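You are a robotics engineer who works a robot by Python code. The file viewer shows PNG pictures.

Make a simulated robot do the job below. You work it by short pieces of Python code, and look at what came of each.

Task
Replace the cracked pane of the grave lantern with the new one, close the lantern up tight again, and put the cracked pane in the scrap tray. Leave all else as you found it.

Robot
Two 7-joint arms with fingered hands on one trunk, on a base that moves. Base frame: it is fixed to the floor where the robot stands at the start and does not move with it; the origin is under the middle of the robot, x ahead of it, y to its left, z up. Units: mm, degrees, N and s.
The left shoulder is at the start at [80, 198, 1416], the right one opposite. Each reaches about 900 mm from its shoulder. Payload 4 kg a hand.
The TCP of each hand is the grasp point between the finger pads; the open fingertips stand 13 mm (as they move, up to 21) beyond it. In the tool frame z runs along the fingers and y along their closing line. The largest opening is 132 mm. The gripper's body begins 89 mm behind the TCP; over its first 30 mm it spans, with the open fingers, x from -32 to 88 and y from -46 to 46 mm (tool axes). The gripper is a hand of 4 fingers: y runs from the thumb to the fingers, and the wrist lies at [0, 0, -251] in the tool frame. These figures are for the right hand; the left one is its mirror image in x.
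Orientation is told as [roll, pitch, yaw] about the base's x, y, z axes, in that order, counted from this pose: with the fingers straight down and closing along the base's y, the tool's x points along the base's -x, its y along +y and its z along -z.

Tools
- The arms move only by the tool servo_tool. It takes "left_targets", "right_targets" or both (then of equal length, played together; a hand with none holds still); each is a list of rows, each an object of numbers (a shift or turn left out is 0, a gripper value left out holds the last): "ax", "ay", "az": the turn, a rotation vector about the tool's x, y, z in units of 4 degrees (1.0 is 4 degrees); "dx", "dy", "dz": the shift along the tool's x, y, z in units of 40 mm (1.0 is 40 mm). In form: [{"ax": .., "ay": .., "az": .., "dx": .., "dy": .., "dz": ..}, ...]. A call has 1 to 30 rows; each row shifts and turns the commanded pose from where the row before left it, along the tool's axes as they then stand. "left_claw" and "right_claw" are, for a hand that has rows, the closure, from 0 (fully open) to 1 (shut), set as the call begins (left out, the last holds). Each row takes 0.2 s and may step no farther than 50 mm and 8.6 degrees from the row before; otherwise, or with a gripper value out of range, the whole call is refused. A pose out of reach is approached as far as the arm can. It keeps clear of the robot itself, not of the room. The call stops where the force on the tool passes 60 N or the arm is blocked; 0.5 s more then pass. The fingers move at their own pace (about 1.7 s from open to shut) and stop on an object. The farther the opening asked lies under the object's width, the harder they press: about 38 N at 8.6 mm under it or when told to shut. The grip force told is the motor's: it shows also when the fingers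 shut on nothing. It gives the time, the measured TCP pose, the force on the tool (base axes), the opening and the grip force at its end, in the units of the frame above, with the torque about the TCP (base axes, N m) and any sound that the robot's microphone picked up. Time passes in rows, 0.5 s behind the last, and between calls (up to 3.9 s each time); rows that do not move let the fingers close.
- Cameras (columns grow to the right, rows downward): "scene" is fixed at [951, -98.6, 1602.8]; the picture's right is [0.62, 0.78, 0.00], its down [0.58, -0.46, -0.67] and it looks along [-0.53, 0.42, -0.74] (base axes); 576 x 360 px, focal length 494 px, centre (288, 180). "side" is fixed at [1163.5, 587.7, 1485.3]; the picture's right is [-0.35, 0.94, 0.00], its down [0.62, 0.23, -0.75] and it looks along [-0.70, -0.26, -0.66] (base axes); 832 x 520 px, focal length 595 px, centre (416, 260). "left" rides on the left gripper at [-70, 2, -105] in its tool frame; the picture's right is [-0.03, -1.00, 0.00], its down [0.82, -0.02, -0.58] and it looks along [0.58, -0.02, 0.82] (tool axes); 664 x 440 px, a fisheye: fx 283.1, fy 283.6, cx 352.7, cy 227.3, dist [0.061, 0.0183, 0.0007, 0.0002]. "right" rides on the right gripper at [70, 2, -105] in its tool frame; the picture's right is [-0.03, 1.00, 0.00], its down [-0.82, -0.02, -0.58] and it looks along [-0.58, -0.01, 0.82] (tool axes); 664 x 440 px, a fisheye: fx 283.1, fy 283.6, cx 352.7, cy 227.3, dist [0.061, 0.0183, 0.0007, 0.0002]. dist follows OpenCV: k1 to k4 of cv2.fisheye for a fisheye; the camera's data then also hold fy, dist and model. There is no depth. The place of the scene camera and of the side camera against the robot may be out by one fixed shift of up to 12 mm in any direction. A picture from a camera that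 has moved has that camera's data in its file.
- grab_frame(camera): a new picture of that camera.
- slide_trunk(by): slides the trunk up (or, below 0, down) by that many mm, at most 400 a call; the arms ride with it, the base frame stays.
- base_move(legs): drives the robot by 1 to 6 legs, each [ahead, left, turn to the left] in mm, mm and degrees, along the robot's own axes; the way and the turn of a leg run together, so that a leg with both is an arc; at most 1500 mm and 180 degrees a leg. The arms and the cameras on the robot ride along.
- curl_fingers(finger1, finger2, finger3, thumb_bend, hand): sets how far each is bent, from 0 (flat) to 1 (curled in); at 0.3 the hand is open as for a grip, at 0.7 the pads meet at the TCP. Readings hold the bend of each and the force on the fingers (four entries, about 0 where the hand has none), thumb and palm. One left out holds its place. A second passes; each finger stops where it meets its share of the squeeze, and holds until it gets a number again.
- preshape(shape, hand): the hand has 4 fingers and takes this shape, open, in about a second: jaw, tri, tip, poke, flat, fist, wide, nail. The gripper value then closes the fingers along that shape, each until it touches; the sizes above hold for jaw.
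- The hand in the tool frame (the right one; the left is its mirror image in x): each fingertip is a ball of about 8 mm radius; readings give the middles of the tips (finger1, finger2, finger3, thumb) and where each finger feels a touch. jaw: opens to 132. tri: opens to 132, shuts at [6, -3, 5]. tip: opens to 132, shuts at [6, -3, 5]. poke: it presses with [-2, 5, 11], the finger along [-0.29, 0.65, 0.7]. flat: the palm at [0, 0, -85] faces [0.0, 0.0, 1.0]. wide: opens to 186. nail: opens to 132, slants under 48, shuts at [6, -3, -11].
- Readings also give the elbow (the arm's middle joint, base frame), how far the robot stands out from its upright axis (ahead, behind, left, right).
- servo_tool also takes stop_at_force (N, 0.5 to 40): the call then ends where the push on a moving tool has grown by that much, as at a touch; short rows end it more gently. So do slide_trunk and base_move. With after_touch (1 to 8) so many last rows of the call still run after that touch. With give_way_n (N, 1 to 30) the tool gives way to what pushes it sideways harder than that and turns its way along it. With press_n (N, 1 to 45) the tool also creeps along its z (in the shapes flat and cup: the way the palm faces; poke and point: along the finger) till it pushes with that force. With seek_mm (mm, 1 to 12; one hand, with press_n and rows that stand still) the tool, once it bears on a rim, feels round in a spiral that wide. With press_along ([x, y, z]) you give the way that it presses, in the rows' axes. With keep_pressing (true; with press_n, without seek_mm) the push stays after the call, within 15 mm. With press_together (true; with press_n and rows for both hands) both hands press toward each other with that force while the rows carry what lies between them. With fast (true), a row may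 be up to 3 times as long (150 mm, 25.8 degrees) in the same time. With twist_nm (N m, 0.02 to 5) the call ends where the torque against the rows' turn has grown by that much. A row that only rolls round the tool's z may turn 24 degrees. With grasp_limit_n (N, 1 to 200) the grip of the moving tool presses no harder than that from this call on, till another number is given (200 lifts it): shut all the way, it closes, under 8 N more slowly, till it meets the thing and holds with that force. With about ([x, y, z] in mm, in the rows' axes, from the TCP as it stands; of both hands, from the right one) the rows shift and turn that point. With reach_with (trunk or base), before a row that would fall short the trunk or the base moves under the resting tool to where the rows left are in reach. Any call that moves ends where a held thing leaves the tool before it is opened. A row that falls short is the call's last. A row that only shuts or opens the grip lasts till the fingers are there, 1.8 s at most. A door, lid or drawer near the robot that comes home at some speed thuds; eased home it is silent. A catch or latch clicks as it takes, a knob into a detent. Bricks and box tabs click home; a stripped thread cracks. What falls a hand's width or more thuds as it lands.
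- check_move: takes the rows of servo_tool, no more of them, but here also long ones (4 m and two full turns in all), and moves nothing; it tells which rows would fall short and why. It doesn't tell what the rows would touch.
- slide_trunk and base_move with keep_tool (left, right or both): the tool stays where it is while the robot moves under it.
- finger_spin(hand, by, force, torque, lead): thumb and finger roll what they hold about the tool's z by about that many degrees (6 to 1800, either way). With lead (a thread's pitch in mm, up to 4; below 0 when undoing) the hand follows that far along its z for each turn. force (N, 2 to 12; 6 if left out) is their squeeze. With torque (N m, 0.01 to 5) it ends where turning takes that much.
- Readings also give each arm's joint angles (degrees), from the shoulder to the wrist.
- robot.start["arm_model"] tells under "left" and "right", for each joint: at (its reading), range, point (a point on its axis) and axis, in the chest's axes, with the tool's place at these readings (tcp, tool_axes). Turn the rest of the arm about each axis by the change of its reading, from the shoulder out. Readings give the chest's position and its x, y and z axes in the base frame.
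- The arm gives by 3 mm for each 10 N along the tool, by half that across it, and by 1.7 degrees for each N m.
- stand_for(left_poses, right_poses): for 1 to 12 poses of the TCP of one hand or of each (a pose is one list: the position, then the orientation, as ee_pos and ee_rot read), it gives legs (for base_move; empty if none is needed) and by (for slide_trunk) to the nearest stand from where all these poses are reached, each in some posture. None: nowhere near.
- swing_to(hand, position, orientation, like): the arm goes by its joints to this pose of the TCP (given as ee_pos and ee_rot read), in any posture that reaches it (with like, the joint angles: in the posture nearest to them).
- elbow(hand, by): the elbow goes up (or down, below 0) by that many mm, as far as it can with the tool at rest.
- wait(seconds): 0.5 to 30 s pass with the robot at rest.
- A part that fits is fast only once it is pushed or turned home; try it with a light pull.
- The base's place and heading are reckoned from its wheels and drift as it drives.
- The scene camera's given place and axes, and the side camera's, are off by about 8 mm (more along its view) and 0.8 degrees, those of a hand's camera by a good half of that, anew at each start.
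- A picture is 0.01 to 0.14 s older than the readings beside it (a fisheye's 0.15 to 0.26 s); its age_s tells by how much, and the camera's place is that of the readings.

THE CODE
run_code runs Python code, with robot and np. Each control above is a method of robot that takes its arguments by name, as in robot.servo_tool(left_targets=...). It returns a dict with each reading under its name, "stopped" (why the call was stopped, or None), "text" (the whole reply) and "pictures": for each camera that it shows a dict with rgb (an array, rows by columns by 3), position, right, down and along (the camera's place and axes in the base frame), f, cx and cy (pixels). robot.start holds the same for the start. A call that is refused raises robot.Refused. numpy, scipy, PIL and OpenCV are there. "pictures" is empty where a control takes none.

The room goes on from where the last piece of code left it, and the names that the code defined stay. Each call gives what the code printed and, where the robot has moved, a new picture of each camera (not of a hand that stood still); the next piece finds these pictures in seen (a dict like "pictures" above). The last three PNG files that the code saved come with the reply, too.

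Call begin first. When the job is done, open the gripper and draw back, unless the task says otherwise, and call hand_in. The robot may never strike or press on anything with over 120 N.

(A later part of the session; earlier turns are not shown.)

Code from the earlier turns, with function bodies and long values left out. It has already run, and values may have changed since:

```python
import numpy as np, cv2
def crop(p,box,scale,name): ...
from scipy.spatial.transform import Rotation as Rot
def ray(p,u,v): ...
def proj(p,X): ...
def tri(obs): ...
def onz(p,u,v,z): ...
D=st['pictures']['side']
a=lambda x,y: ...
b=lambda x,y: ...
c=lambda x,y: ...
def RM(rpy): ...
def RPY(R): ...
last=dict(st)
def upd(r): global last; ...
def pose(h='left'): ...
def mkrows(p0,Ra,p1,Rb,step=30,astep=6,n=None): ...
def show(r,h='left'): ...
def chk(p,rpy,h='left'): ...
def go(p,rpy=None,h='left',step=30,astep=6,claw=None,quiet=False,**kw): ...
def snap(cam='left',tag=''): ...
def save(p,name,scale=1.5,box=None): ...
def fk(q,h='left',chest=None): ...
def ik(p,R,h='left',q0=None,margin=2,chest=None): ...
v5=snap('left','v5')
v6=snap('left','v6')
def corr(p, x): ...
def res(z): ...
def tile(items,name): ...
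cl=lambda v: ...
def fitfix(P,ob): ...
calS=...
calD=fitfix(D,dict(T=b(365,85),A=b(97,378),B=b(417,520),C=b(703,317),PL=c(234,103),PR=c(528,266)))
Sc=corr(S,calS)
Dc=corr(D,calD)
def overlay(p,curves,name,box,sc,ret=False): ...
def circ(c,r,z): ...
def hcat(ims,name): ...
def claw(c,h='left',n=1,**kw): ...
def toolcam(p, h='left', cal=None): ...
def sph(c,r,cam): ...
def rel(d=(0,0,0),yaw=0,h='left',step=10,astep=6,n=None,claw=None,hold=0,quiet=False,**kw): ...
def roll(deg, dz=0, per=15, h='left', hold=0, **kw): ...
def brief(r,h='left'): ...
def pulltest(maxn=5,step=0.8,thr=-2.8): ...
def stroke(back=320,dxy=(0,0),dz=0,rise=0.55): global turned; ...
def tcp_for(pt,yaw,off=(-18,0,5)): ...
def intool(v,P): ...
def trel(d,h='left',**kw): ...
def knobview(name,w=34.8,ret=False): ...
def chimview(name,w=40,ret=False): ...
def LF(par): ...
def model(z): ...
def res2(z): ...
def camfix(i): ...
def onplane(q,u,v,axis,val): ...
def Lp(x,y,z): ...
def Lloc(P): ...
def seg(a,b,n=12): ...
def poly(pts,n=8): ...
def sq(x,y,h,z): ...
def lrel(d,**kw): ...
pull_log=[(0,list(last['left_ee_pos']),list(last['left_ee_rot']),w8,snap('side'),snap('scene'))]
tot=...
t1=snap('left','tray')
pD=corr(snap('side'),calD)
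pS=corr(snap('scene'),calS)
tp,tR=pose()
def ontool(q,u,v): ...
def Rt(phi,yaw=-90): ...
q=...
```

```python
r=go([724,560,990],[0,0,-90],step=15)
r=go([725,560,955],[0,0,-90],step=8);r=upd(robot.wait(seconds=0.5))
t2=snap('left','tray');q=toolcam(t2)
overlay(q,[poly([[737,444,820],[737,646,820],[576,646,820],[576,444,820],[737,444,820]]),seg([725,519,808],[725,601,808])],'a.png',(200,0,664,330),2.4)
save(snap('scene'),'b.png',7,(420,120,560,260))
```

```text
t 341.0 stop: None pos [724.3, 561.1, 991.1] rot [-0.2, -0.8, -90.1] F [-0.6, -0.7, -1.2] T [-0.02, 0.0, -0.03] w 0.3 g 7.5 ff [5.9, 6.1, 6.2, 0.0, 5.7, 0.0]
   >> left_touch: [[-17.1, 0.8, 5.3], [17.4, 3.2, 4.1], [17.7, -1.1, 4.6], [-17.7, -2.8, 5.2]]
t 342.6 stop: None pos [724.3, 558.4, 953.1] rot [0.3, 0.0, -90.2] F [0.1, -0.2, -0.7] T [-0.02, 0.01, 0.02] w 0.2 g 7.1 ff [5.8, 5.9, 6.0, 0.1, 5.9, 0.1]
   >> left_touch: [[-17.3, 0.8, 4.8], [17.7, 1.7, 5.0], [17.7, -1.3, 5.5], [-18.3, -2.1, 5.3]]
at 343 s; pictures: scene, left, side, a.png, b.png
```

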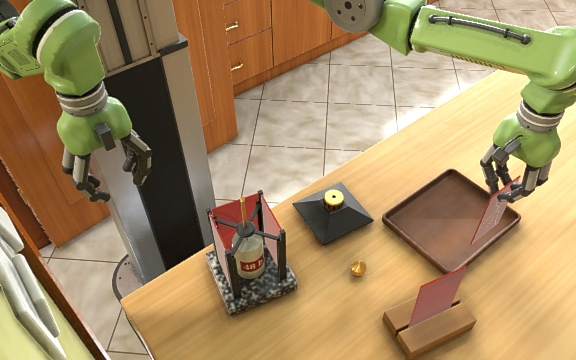

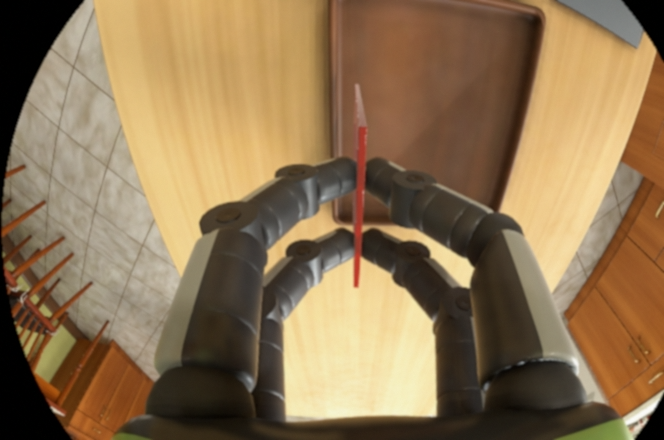

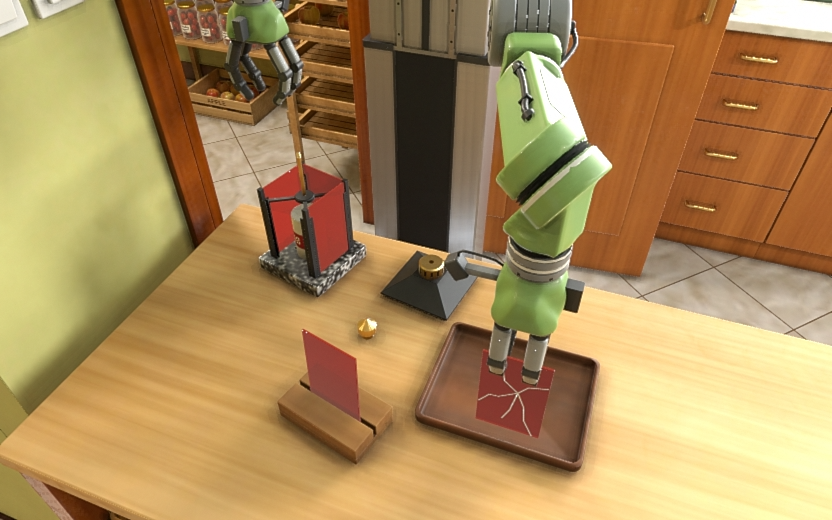

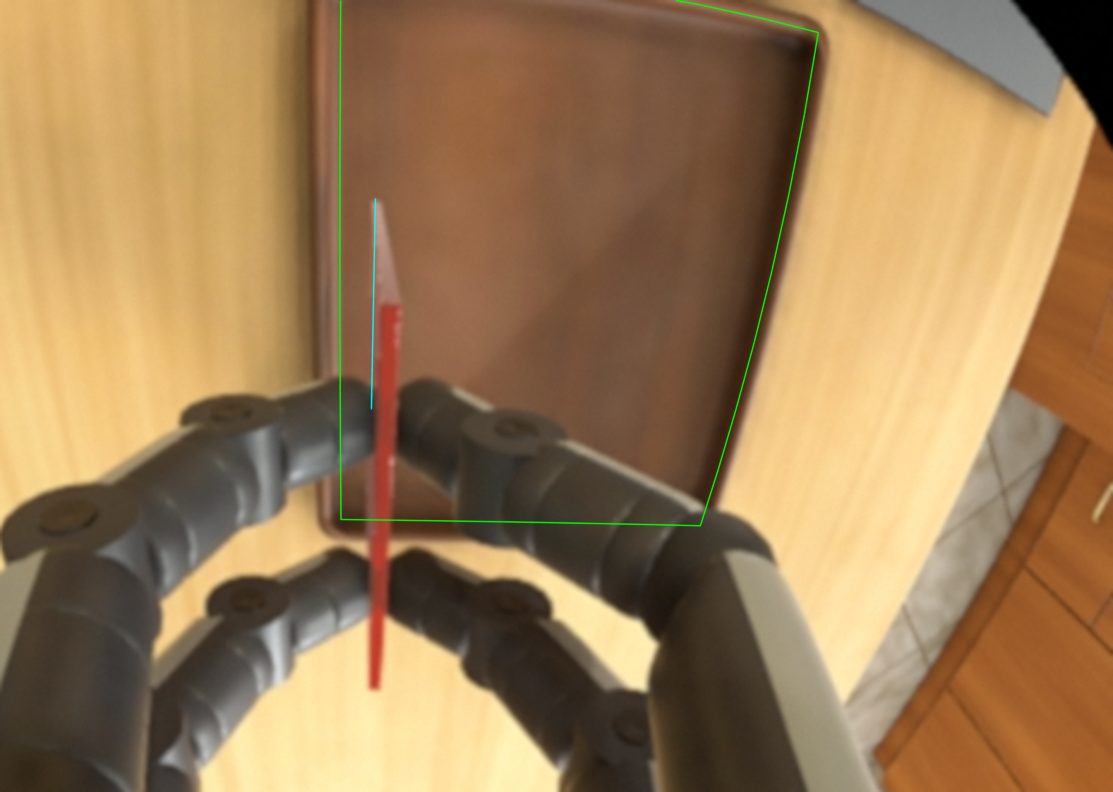

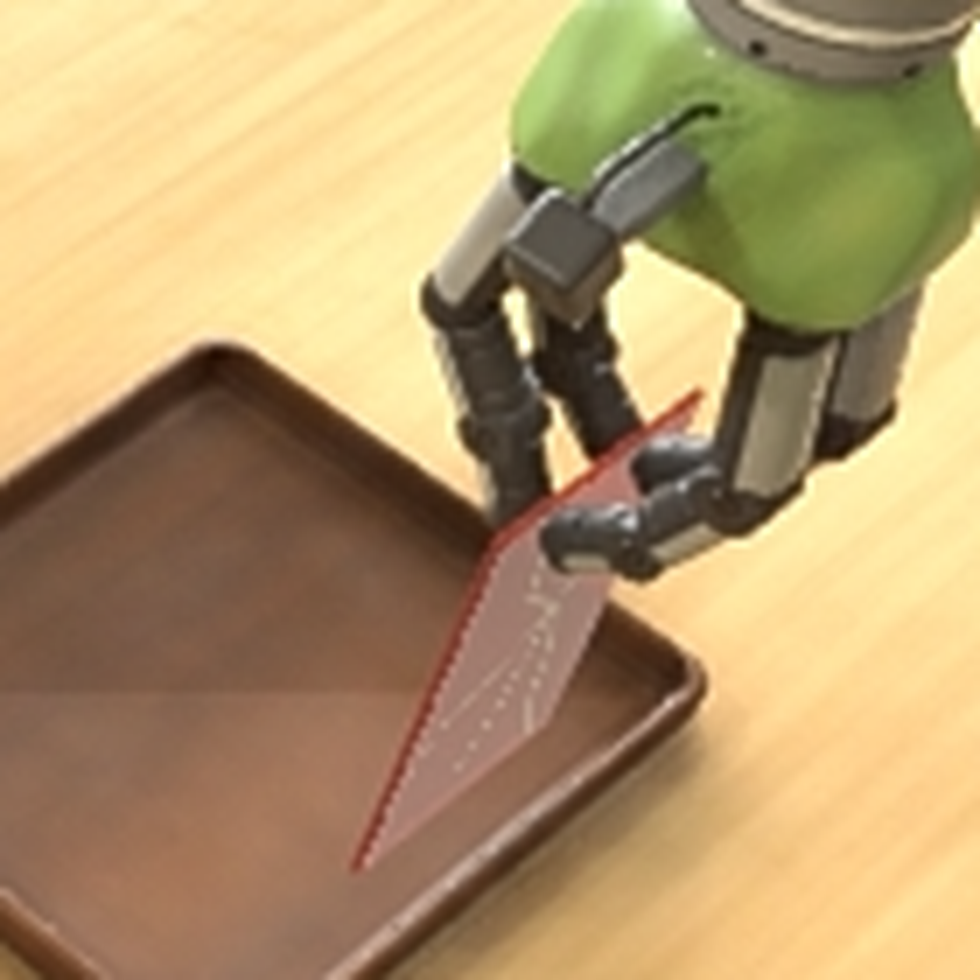

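```python
r=rel([4,0,-8],step=3,stop_at_force=2,quiet=True);brief(r)
r=rel([0,0,-20],step=1,stop_at_force=2,quiet=True);brief(r)
ptouch=np.array(r['left_ee_pos'])
if r['stopped']:
    r=rel([0,0,1.0],quiet=True)
    # turn about the bottom edge: pitch negative
    tp,tR=pose();ax=tR.T@np.array([0,-1.,0]);print(ax)
    for k in range(2):
        rows=[dict(ax=float(ax[0]*2/4),ay=float(ax[1]*2/4),az=float(ax[2]*2/4))]*10
        r=upd(robot.servo_tool(left_targets=rows,about=[0,0,128],stop_at_force=4));brief(r)
        if r['stopped']: break
save(snap('scene'),'b.png',7,(390,130,530,270))
save(snap('left'),'a.png',2,(200,0,664,330))
```

```text
344.1 [727.8, 557.8, 945.7] [0.3, 0.0, -90.2] F [0.0, 0.3, -1.0] T [0.0, -0.03, 0.03] ff [5.8, 5.8, 5.9, 0.0, 5.7, 0.0] w 0.2 j7 20.6 None
347.1 [730.4, 559.9, 937.3] [0.3, 0.0, -90.2] F [-0.1, -0.4, -0.3] T [0.0, 0.01, 0.02] ff [6.3, 5.8, 5.8, 0.0, 6.3, 0.0] w 0.3 j7 19.4 stopped in row 12 (left hand): the force on the tool changed by as much as was asked; the commanded pose now lies on the row's line, as far along as the tool got
[-1.  0.  0.]
351.4 [684.8, 559.7, 930.7] [20.1, 0.1, -89.7] F [-1.3, 1.3, 0.5] T [-0.04, 0.0, -0.02] ff [6.3, 5.5, 5.7, 0.0, 6.3, 0.0] w 0.3 j7 9.4 None
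354.4 [645.3, 562.4, 908.4] [40.1, 0.4, -89.8] F [-0.3, 0.2, -0.2] T [0.01, 0.02, 0.0] ff [6.3, 5.4, 5.9, 0.0, 6.0, 0.0] w 0.3 j7 -12.8 None
at 354 s; pictures: scene, left, side, b.png, a.png
```

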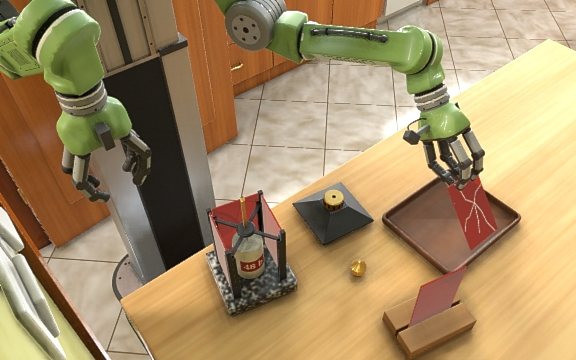

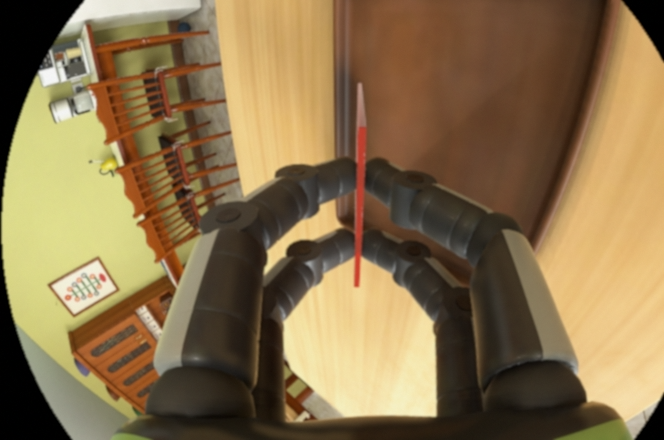

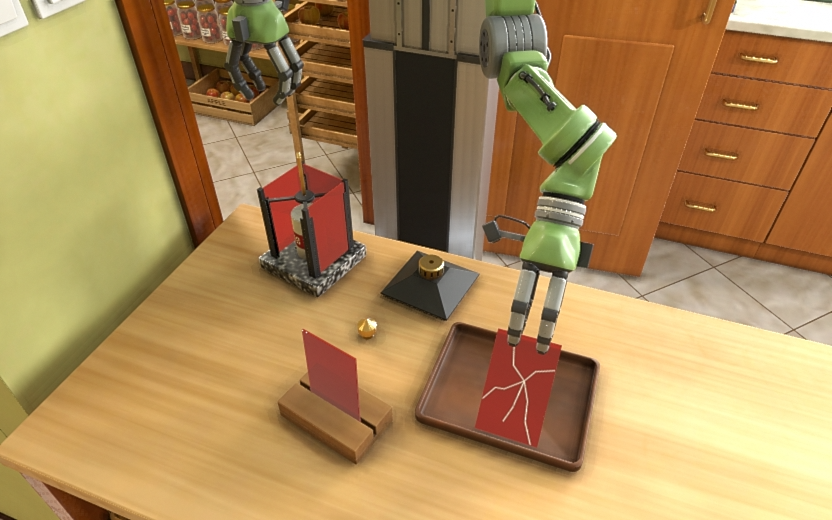

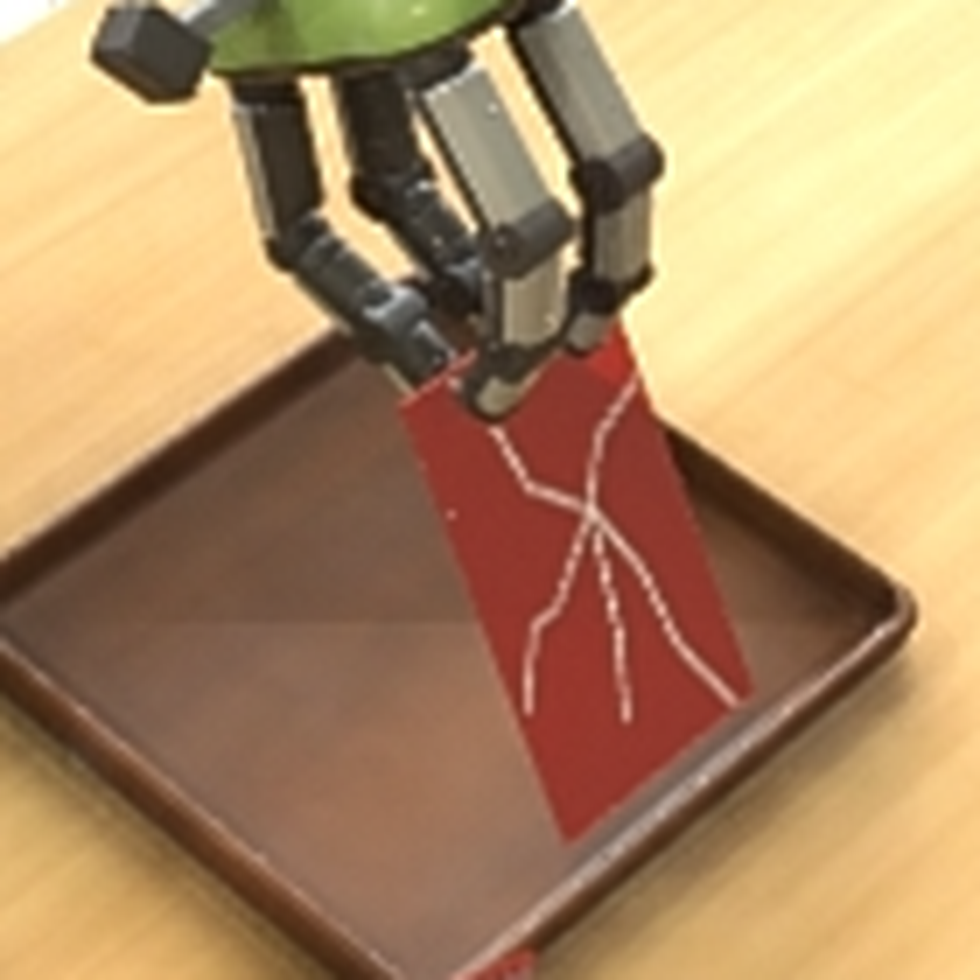

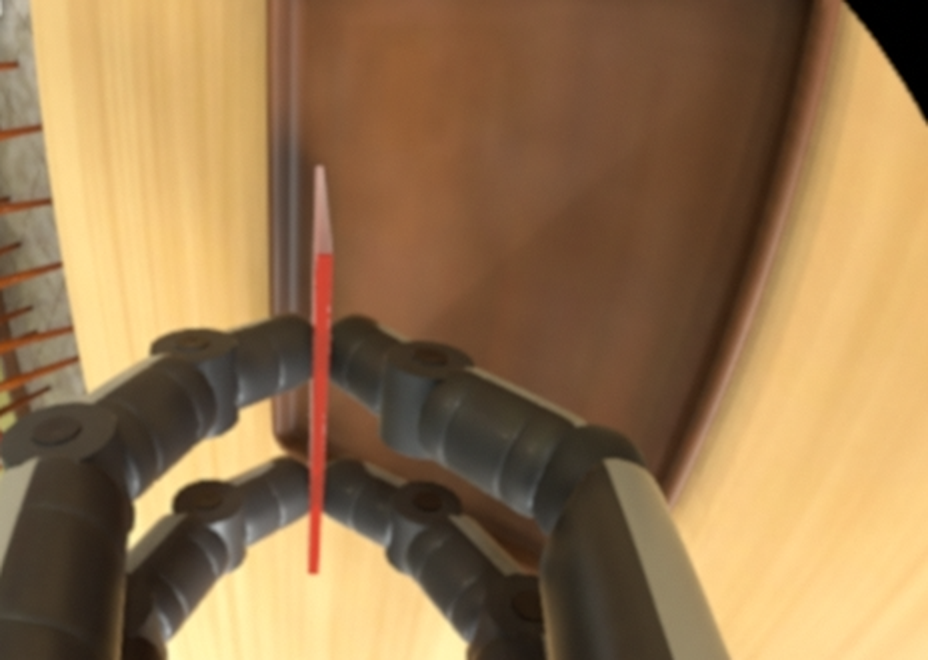

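```python
rows=[dict(ax=-0.5)]*7
r=upd(robot.servo_tool(left_targets=rows,about=[0,0,128],stop_at_force=4));brief(r)
r=claw(1.0,n=3,grasp_limit_n=3);brief(r)
psi=54
for k in range(5):
    p1=np.radians(psi);psi+=4;p2=np.radians(psi)
    r=rel([-128*(np.sin(p2)-np.sin(p1)),0,128*(np.cos(p2)-np.cos(p1))],step=2,hold=2,stop_at_force=2.5,quiet=True);brief(r)
    if r['stopped']: break
print(psi)
save(snap('scene'),'b.png',7,(390,130,530,270))
save(snap('left'),'a.png',2,(200,0,664,330))
```

```text
356.3 [626.2, 559.7, 884.6] [54.4, 0.5, -89.9] F [0.5, 0.1, -0.5] T [-0.02, 0.0, 0.0] ff [6.2, 5.4, 5.7, 0.1, 6.1, 0.0] w 0.3 j7 -40.2 None
357.4 [626.5, 559.5, 884.4] [54.4, 0.5, -89.9] F [0.02, -0.02, -0.59] T [0.02, 0.02, 0.0] ff [2.6, 2.7, 2.5, 0.1, 3.2, 0.0] w 1.6 j7 -40.1 None
358.9 [620.4, 558.3, 877.8] [54.4, 0.5, -89.9] F [-0.16, 0.0, -0.57] T [0.0, -0.02, 0.0] ff [2.2, 2.3, 2.3, 0.1, 2.4, 0.0] w 1.0 j7 -42.1 None
360.5 [616.4, 559.6, 869.0] [54.4, 0.5, -89.8] F [-0.52, 0.22, -0.56] T [0.03, -0.02, -0.01] ff [2.5, 2.1, 2.3, 0.0, 2.4, 0.0] w 0.9 j7 -44.0 None
362.1 [610.8, 558.0, 861.9] [54.4, 0.5, -89.8] F [-0.35, -0.01, -0.24] T [-0.02, 0.0, -0.01] ff [2.7, 2.1, 2.5, 0.0, 2.5, 0.1] w 0.9 j7 -46.1 None
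363.7 [607.3, 561.4, 854.2] [54.4, 0.4, -89.9] F [0.17, -0.48, -0.66] T [0.0, -0.02, -0.04] ff [2.9, 2.3, 2.7, 0.0, 2.8, 0.0] w 1.0 j7 -48.3 None
365.3 [606.2, 560.4, 844.7] [54.5, 0.4, -89.8] F [-0.29, -0.21, -0.36] T [-0.05, -0.04, -0.04] ff [3.8, 2.3, 3.2, 0.0, 3.0, 0.0] w 1.1 j7 -50.4 None
74
at 365 s; pictures: scene, left, side, b.png, a.png
```

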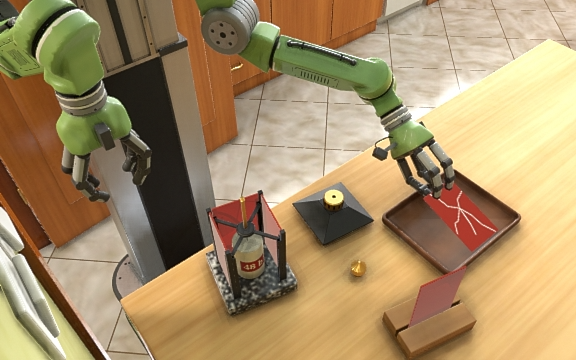

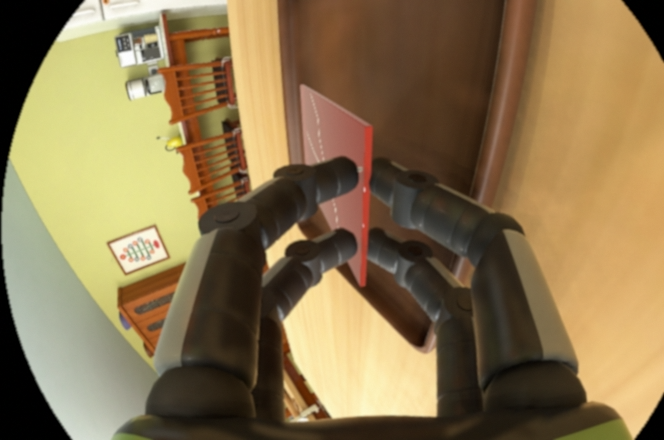

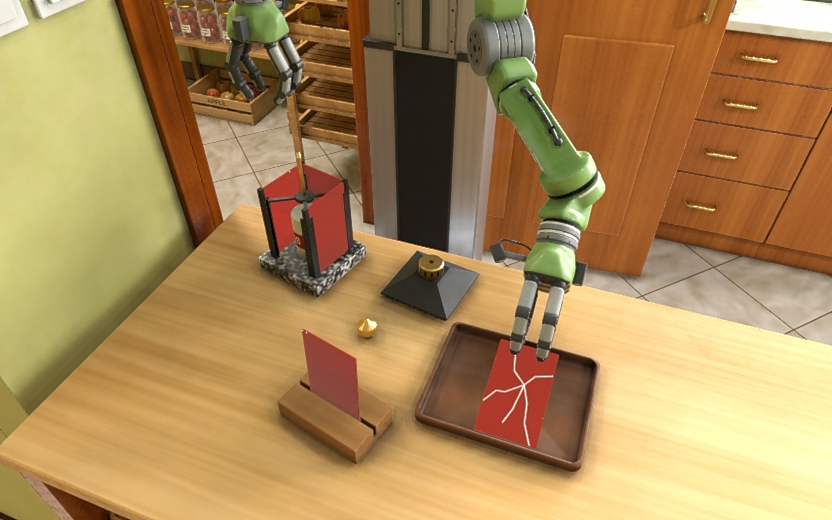

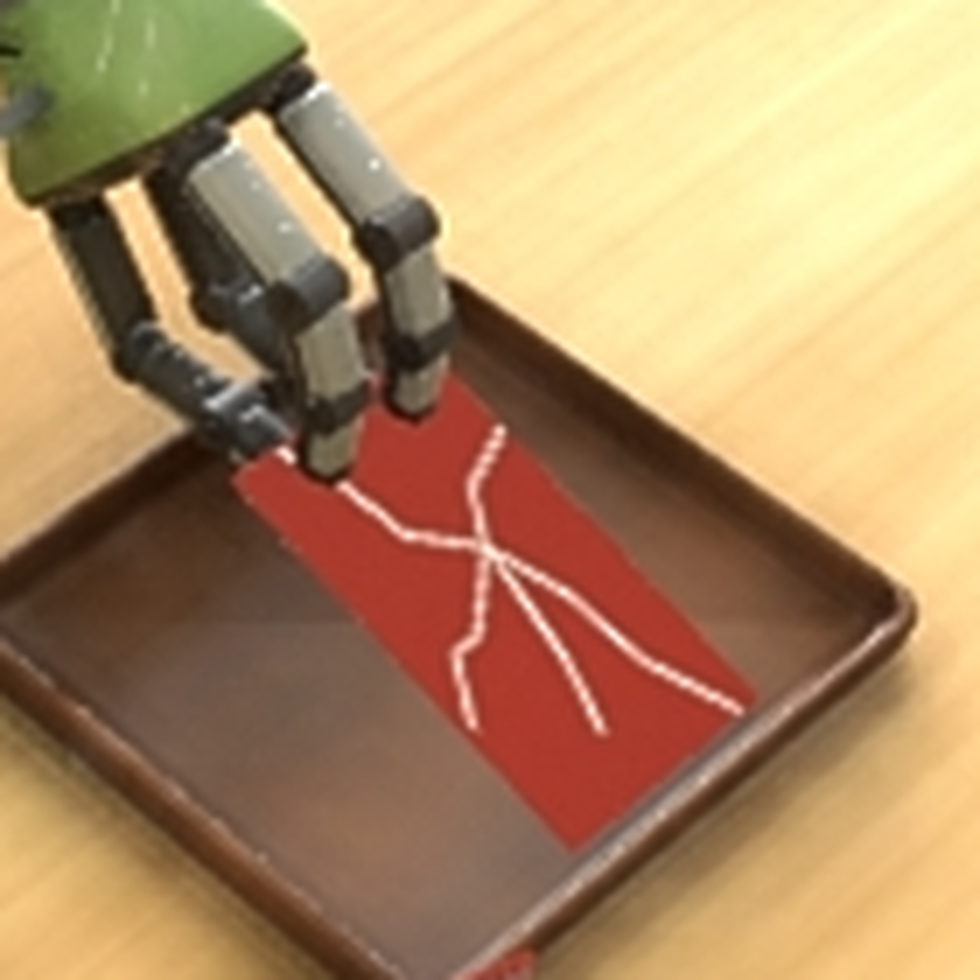

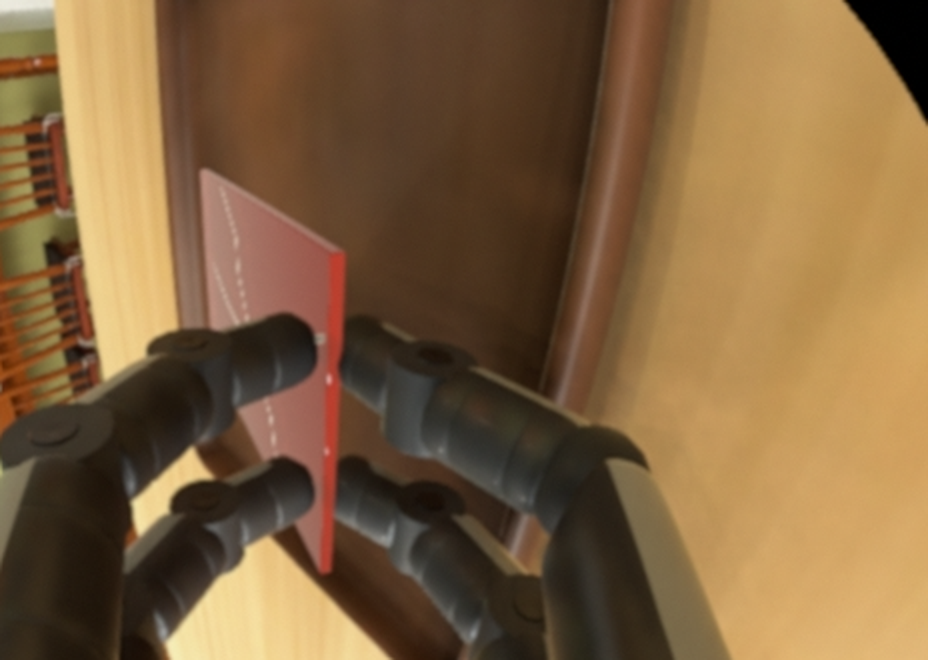

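```python
r=upd(robot.curl_fingers(finger1=0.33,finger2=0.33,hand='left'));brief(r);print(r['left_fingertips'],r['left_bend'],r.get('left_touch'))
ft=np.array(r['left_fingertips']);ball=ft[2:].mean(0);ball[0]=0
tp,tR=pose();print('ball',tp+tR@ball)
r=upd(robot.servo_tool(left_targets=[dict(ax=0.5)]*10,about=[0,float(ball[1]),float(ball[2])],stop_at_force=3));brief(r)
tp,tR=pose();print('ball',tp+tR@ball)
save(snap('scene'),'b.png',7,(390,130,530,270))
save(snap('left'),'a.png',2,(200,0,664,330))
```

```text
366.6 [606.6, 560.5, 845.1] [54.4, 0.5, -89.8] F [-0.04, 0.33, -0.23] T [0.02, -0.01, -0.01] ff [0.1, 0.0, 0.2, 0.1, 0.2, 0.0] w 9.6 j7 -50.2 None
[[-17.8, 15.9, 7.5], [17.2, 15.1, 8.2], [17.5, -9.8, 5.6], [-18.0, -8.2, 5.2]] [0.64, 0.64, 0.69, 0.7] None
ball [605.75 560.59 834.64]
369.1 [608.1, 558.5, 844.1] [34.4, 0.6, -89.8] F [-0.2, -0.2, 0.6] T [0.03, -0.04, 0.04] ff [0.0, 0.0, 0.2, 0.1, 0.2, 0.0] w 31.3 j7 -16.4 None
ball [603.72 558.58 834.56]
at 369 s; pictures: scene, left, side, b.png, a.png
```

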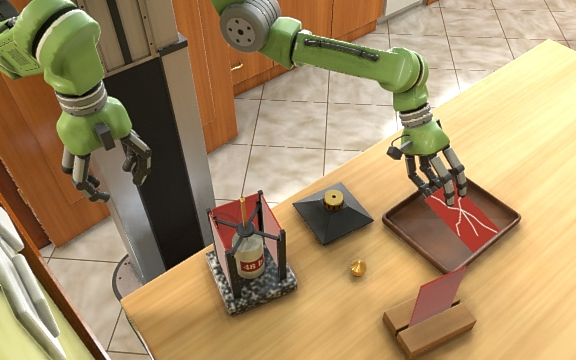

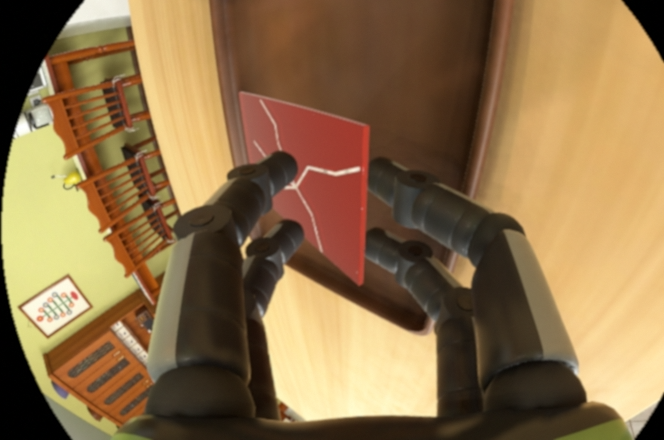

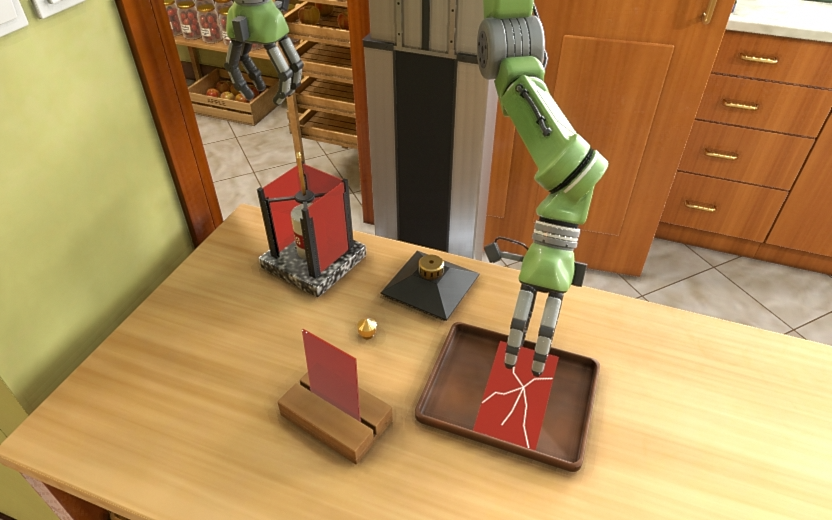

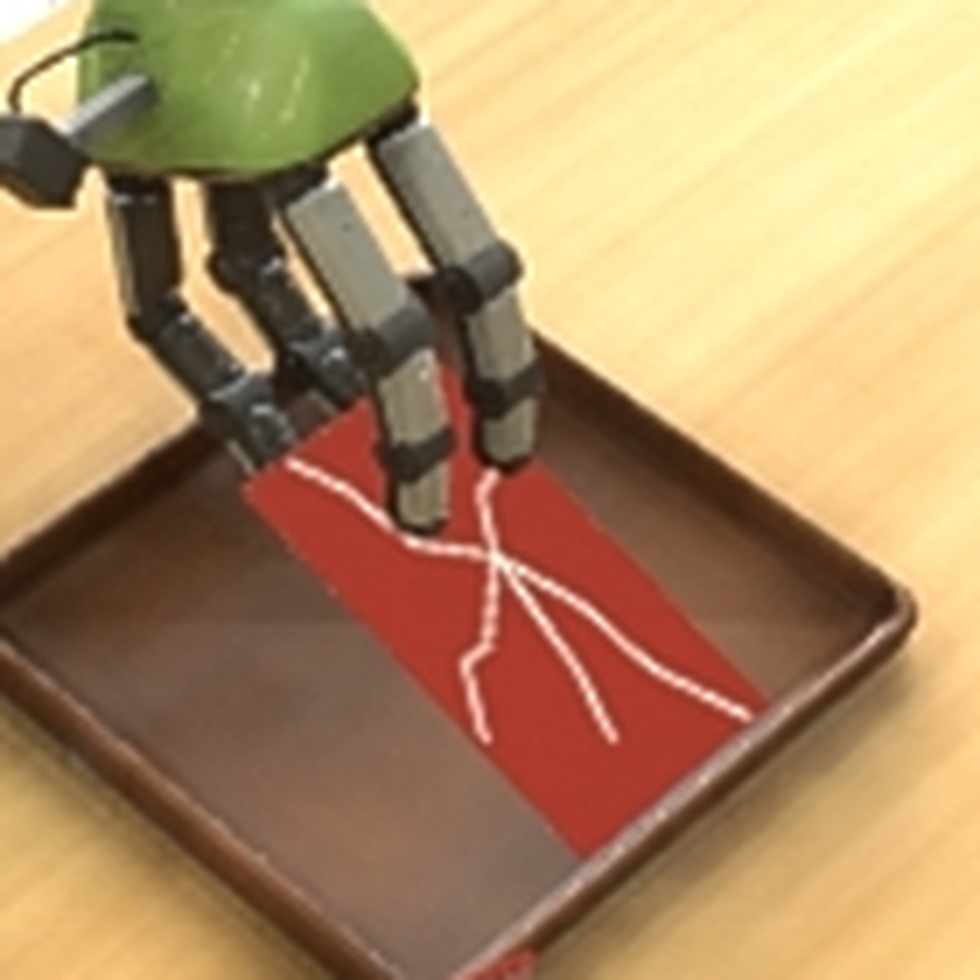

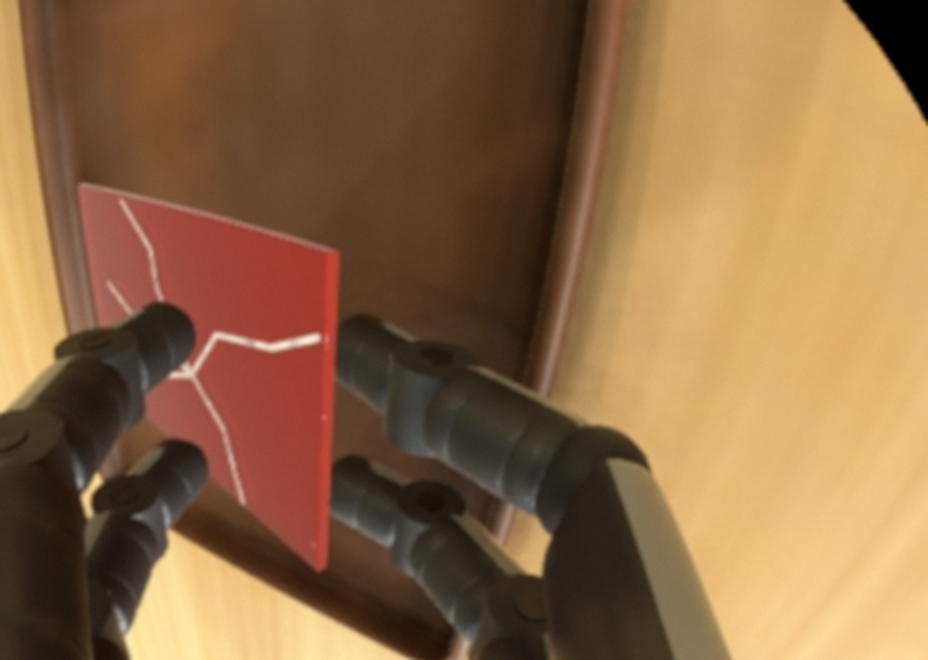

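```python
r=upd(robot.wait(seconds=2.5));print(r['left_fingertips'],r['left_bend'])
r=upd(robot.servo_tool(left_targets=[dict(ax=0.5)]*7,about=[0,float(ball[1]),float(ball[2])],stop_at_force=3));brief(r)
r=rel([-3,0,-14],step=1.5,stop_at_force=2,quiet=True);brief(r)
tp,tR=pose();print('ball',tp+tR@ball,r['left_fingertips'])
save(snap('scene'),'b.png',7,(390,130,530,270))
save(snap('left'),'a.png',2,(150,0,614,330))
```

```text
[[-17.8, 44.7, 13.3], [18.2, 45.3, 12.7], [17.5, -9.8, 5.6], [-18.2, -8.8, 5.6]] [0.46, 0.46, 0.69, 0.7]
373.5 [611.0, 560.3, 842.5] [20.2, 0.5, -89.8] F [-1.4, -0.7, -0.4] T [-0.02, 0.0, 0.02] ff [0.0, 0.0, 0.2, 0.0, 0.2, 0.1] w 43.0 j7 -1.6 None
376.0 [608.1, 559.5, 827.8] [20.2, 0.5, -89.8] F [0.0, 0.4, -0.8] T [0.0, 0.0, 0.03] ff [0.0, 0.0, 0.1, 0.0, 0.3, 0.0] w 50.1 j7 -2.9 None
ball [601.52 559.55 819.62] [[-17.5, 56.2, 12.9], [18.6, 53.8, 12.9], [17.5, -9.8, 5.6], [-18.2, -8.8, 5.6]]
at 376 s; pictures: scene, left, side, b.png, a.png
```

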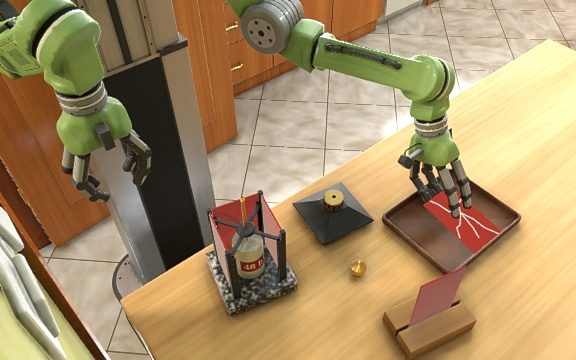

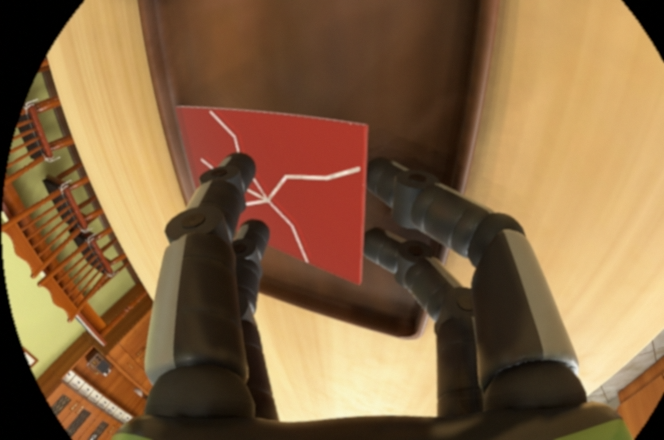

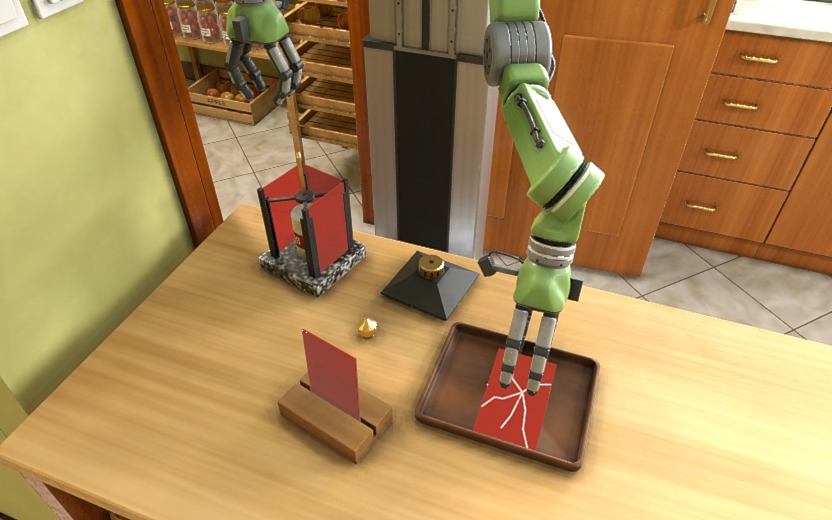

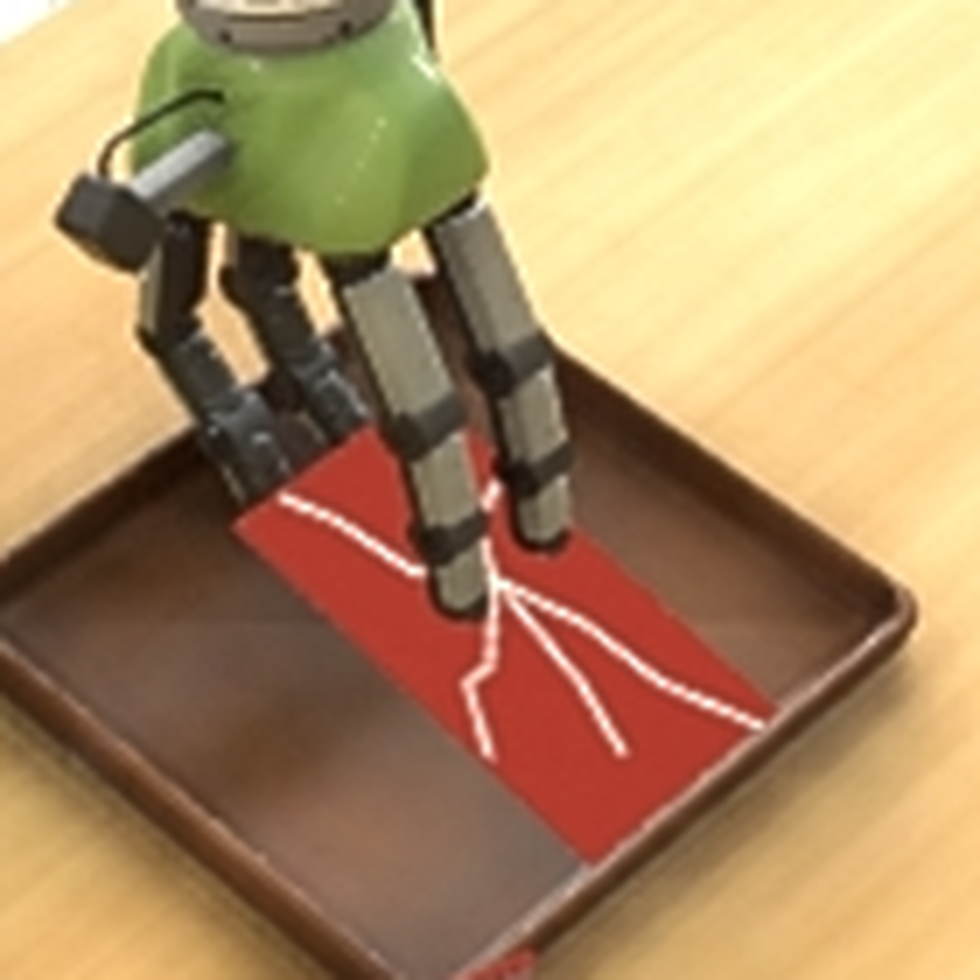

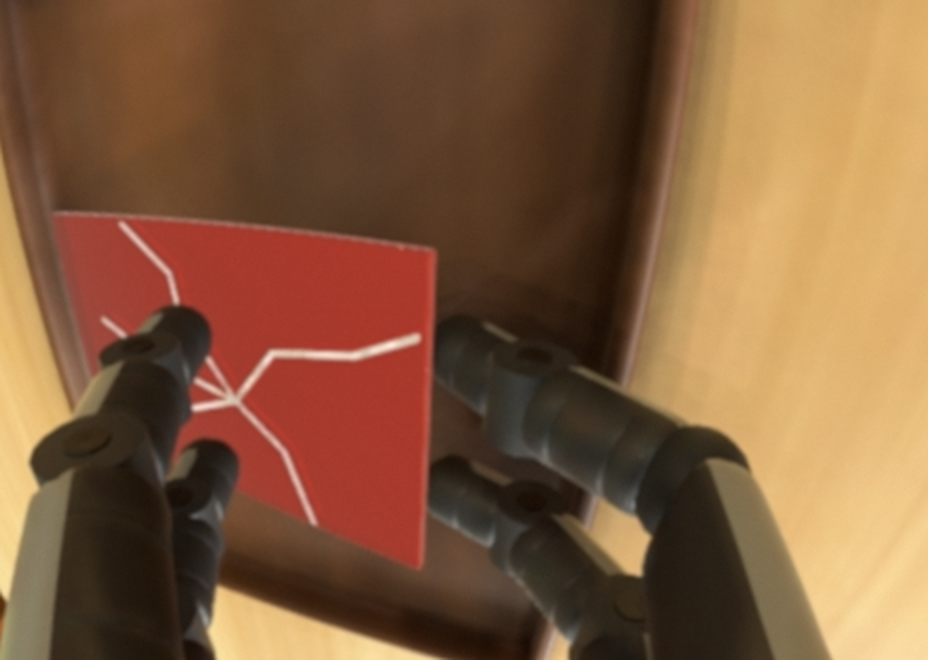

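```python
r=rel([-8,0,1.5],step=1,stop_at_force=1.8,hold=2,quiet=True);brief(r);print(r['left_finger forces'],r['left_fingertips'])
save(snap('scene'),'b.png',7,(390,130,530,270))
save(snap('left'),'a.png',2,(150,0,614,330))
```

```text
378.7 [600.6, 558.2, 830.5] [20.2, 0.5, -89.8] F [-0.09, -0.14, 0.26] T [0.0, 0.0, -0.01] ff [0.1, 0.0, 0.1, 0.0, 0.0, 0.1] w 56.9 j7 -3.3 None
[0.1, 0.0, 0.1, 0.0, 0.0, 0.1] [[-17.4, 62.2, 10.7], [17.3, 63.8, 11.7], [17.5, -9.8, 5.6], [-18.0, -8.6, 5.4]]
at 379 s; pictures: scene, left, side, b.png, a.png
```

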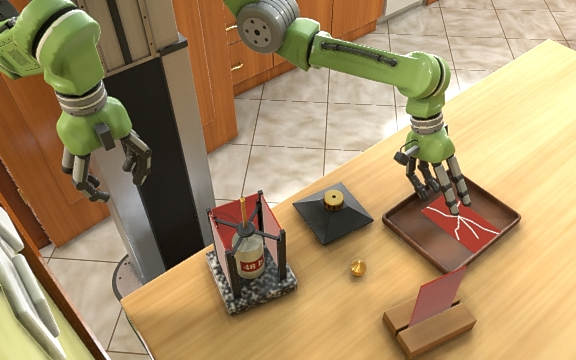

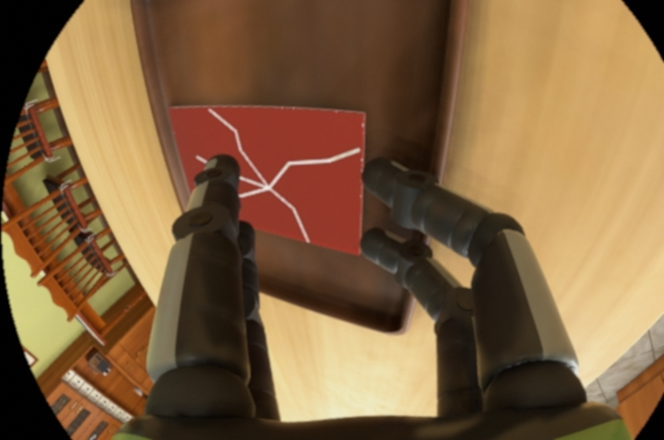

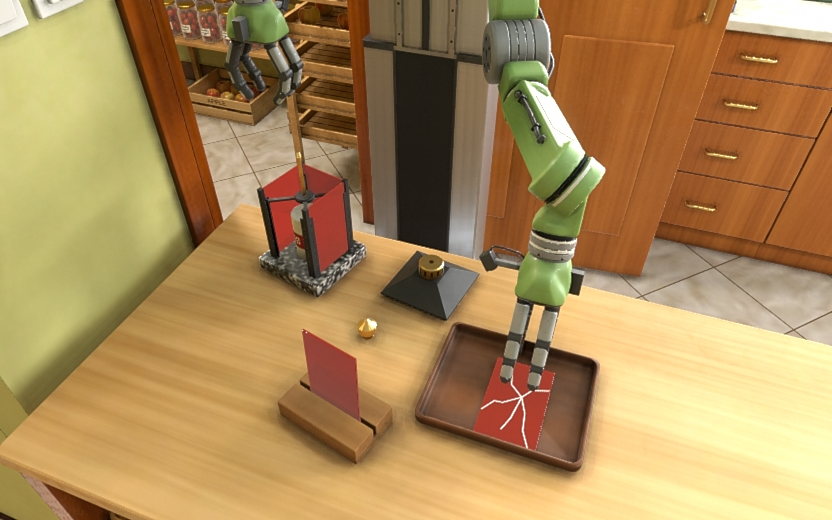

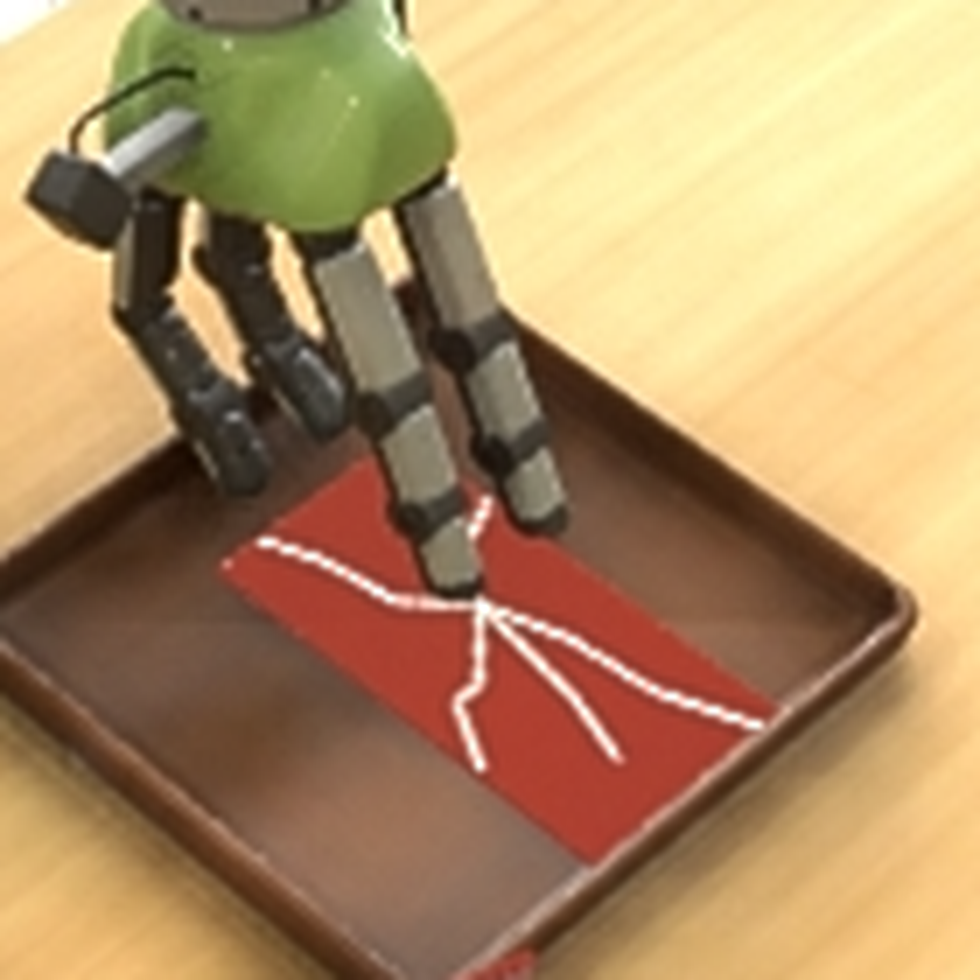

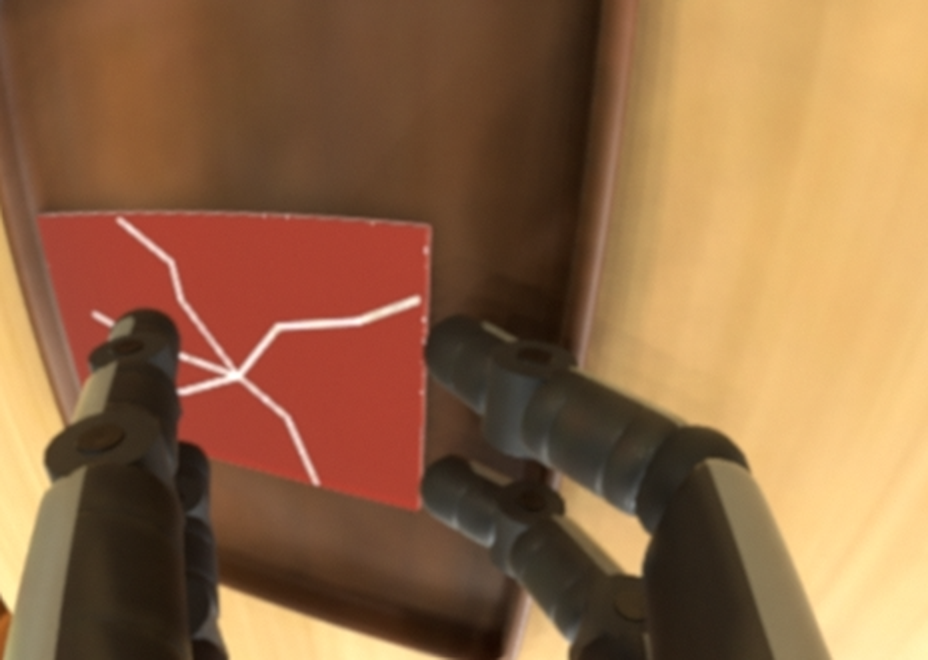

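```python
r=rel([0,0,70],step=10,quiet=True)
r=go([640,520,1020],[0,0,-103],step=20,claw=0.5,grasp_limit_n=30)
r=upd(robot.preshape(shape='tip',hand='left'))
r=go([735,350,1020],[0,0,-103.2],step=20,claw=0.3);r=upd(robot.wait(seconds=0.5))
n1=snap('left','new1');save(n1,'a.png',5,(230,50,420,250))
print(chk([770.5,340.7,990],[0,0,-103.2]))
r=go([770.5,340.7,1000],[0,0,-103.2],step=15,claw=0.75);r=upd(robot.wait(seconds=1.0));print(r['left_joint angles'],r['chest position'])
n2=snap('left','new2');save(n2,'b.png',5,(270,50,460,260))
print(chk([770.5,340.7,946],[0,0,-103.2]))
```

```text
t 382.6 stop: None pos [638.0, 520.6, 1019.8] rot [0.1, -0.1, -102.8] F [-0.8, -0.7, -0.3] T [0.01, 0.02, 0.03] w 65.8 g 0.1 ff [0.1, 0.0, 0.0, 0.0, 0.0, 0.0]
t 386.6 stop: None pos [736.3, 349.5, 1016.4] rot [-0.1, -0.1, -103.2] F [-0.3, 0.3, -0.4] T [0.0, 0.03, -0.02] w 91.1 g 0.1 ff [0.0, 0.0, 0.1, 0.1, 0.0, 0.0]
every row is in reach
left fingertips at the last pose, as now bent (base frame): [[818.0, 311.0, 986.0], [827.0, 346.0, 987.0], [721.0, 371.0, 987.0], [713.0, 336.0, 987.0]]
t 388.2 stop: None pos [772.4, 340.2, 1001.7] rot [-0.3, -0.1, -103.2] F [-0.4, -0.3, 0.0] T [0.0, 0.04, -0.02] w 44.6 g 3.8 ff [0.0, 0.0, 0.1, 0.0, 0.0, 0.0]
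[-5.8, 37.8, 37.1, 20.5, 39.5, -117.4, 31.7] [115.6, 198.7, 1403.0]
every row is in reach
left fingertips at the last pose, as now bent (base frame): [[787.0, 318.0, 941.0], [795.0, 353.0, 941.0], [749.0, 364.0, 941.0], [740.0, 329.0, 941.0]]
at 389 s; pictures: scene, left, side, a.png, b.png
```

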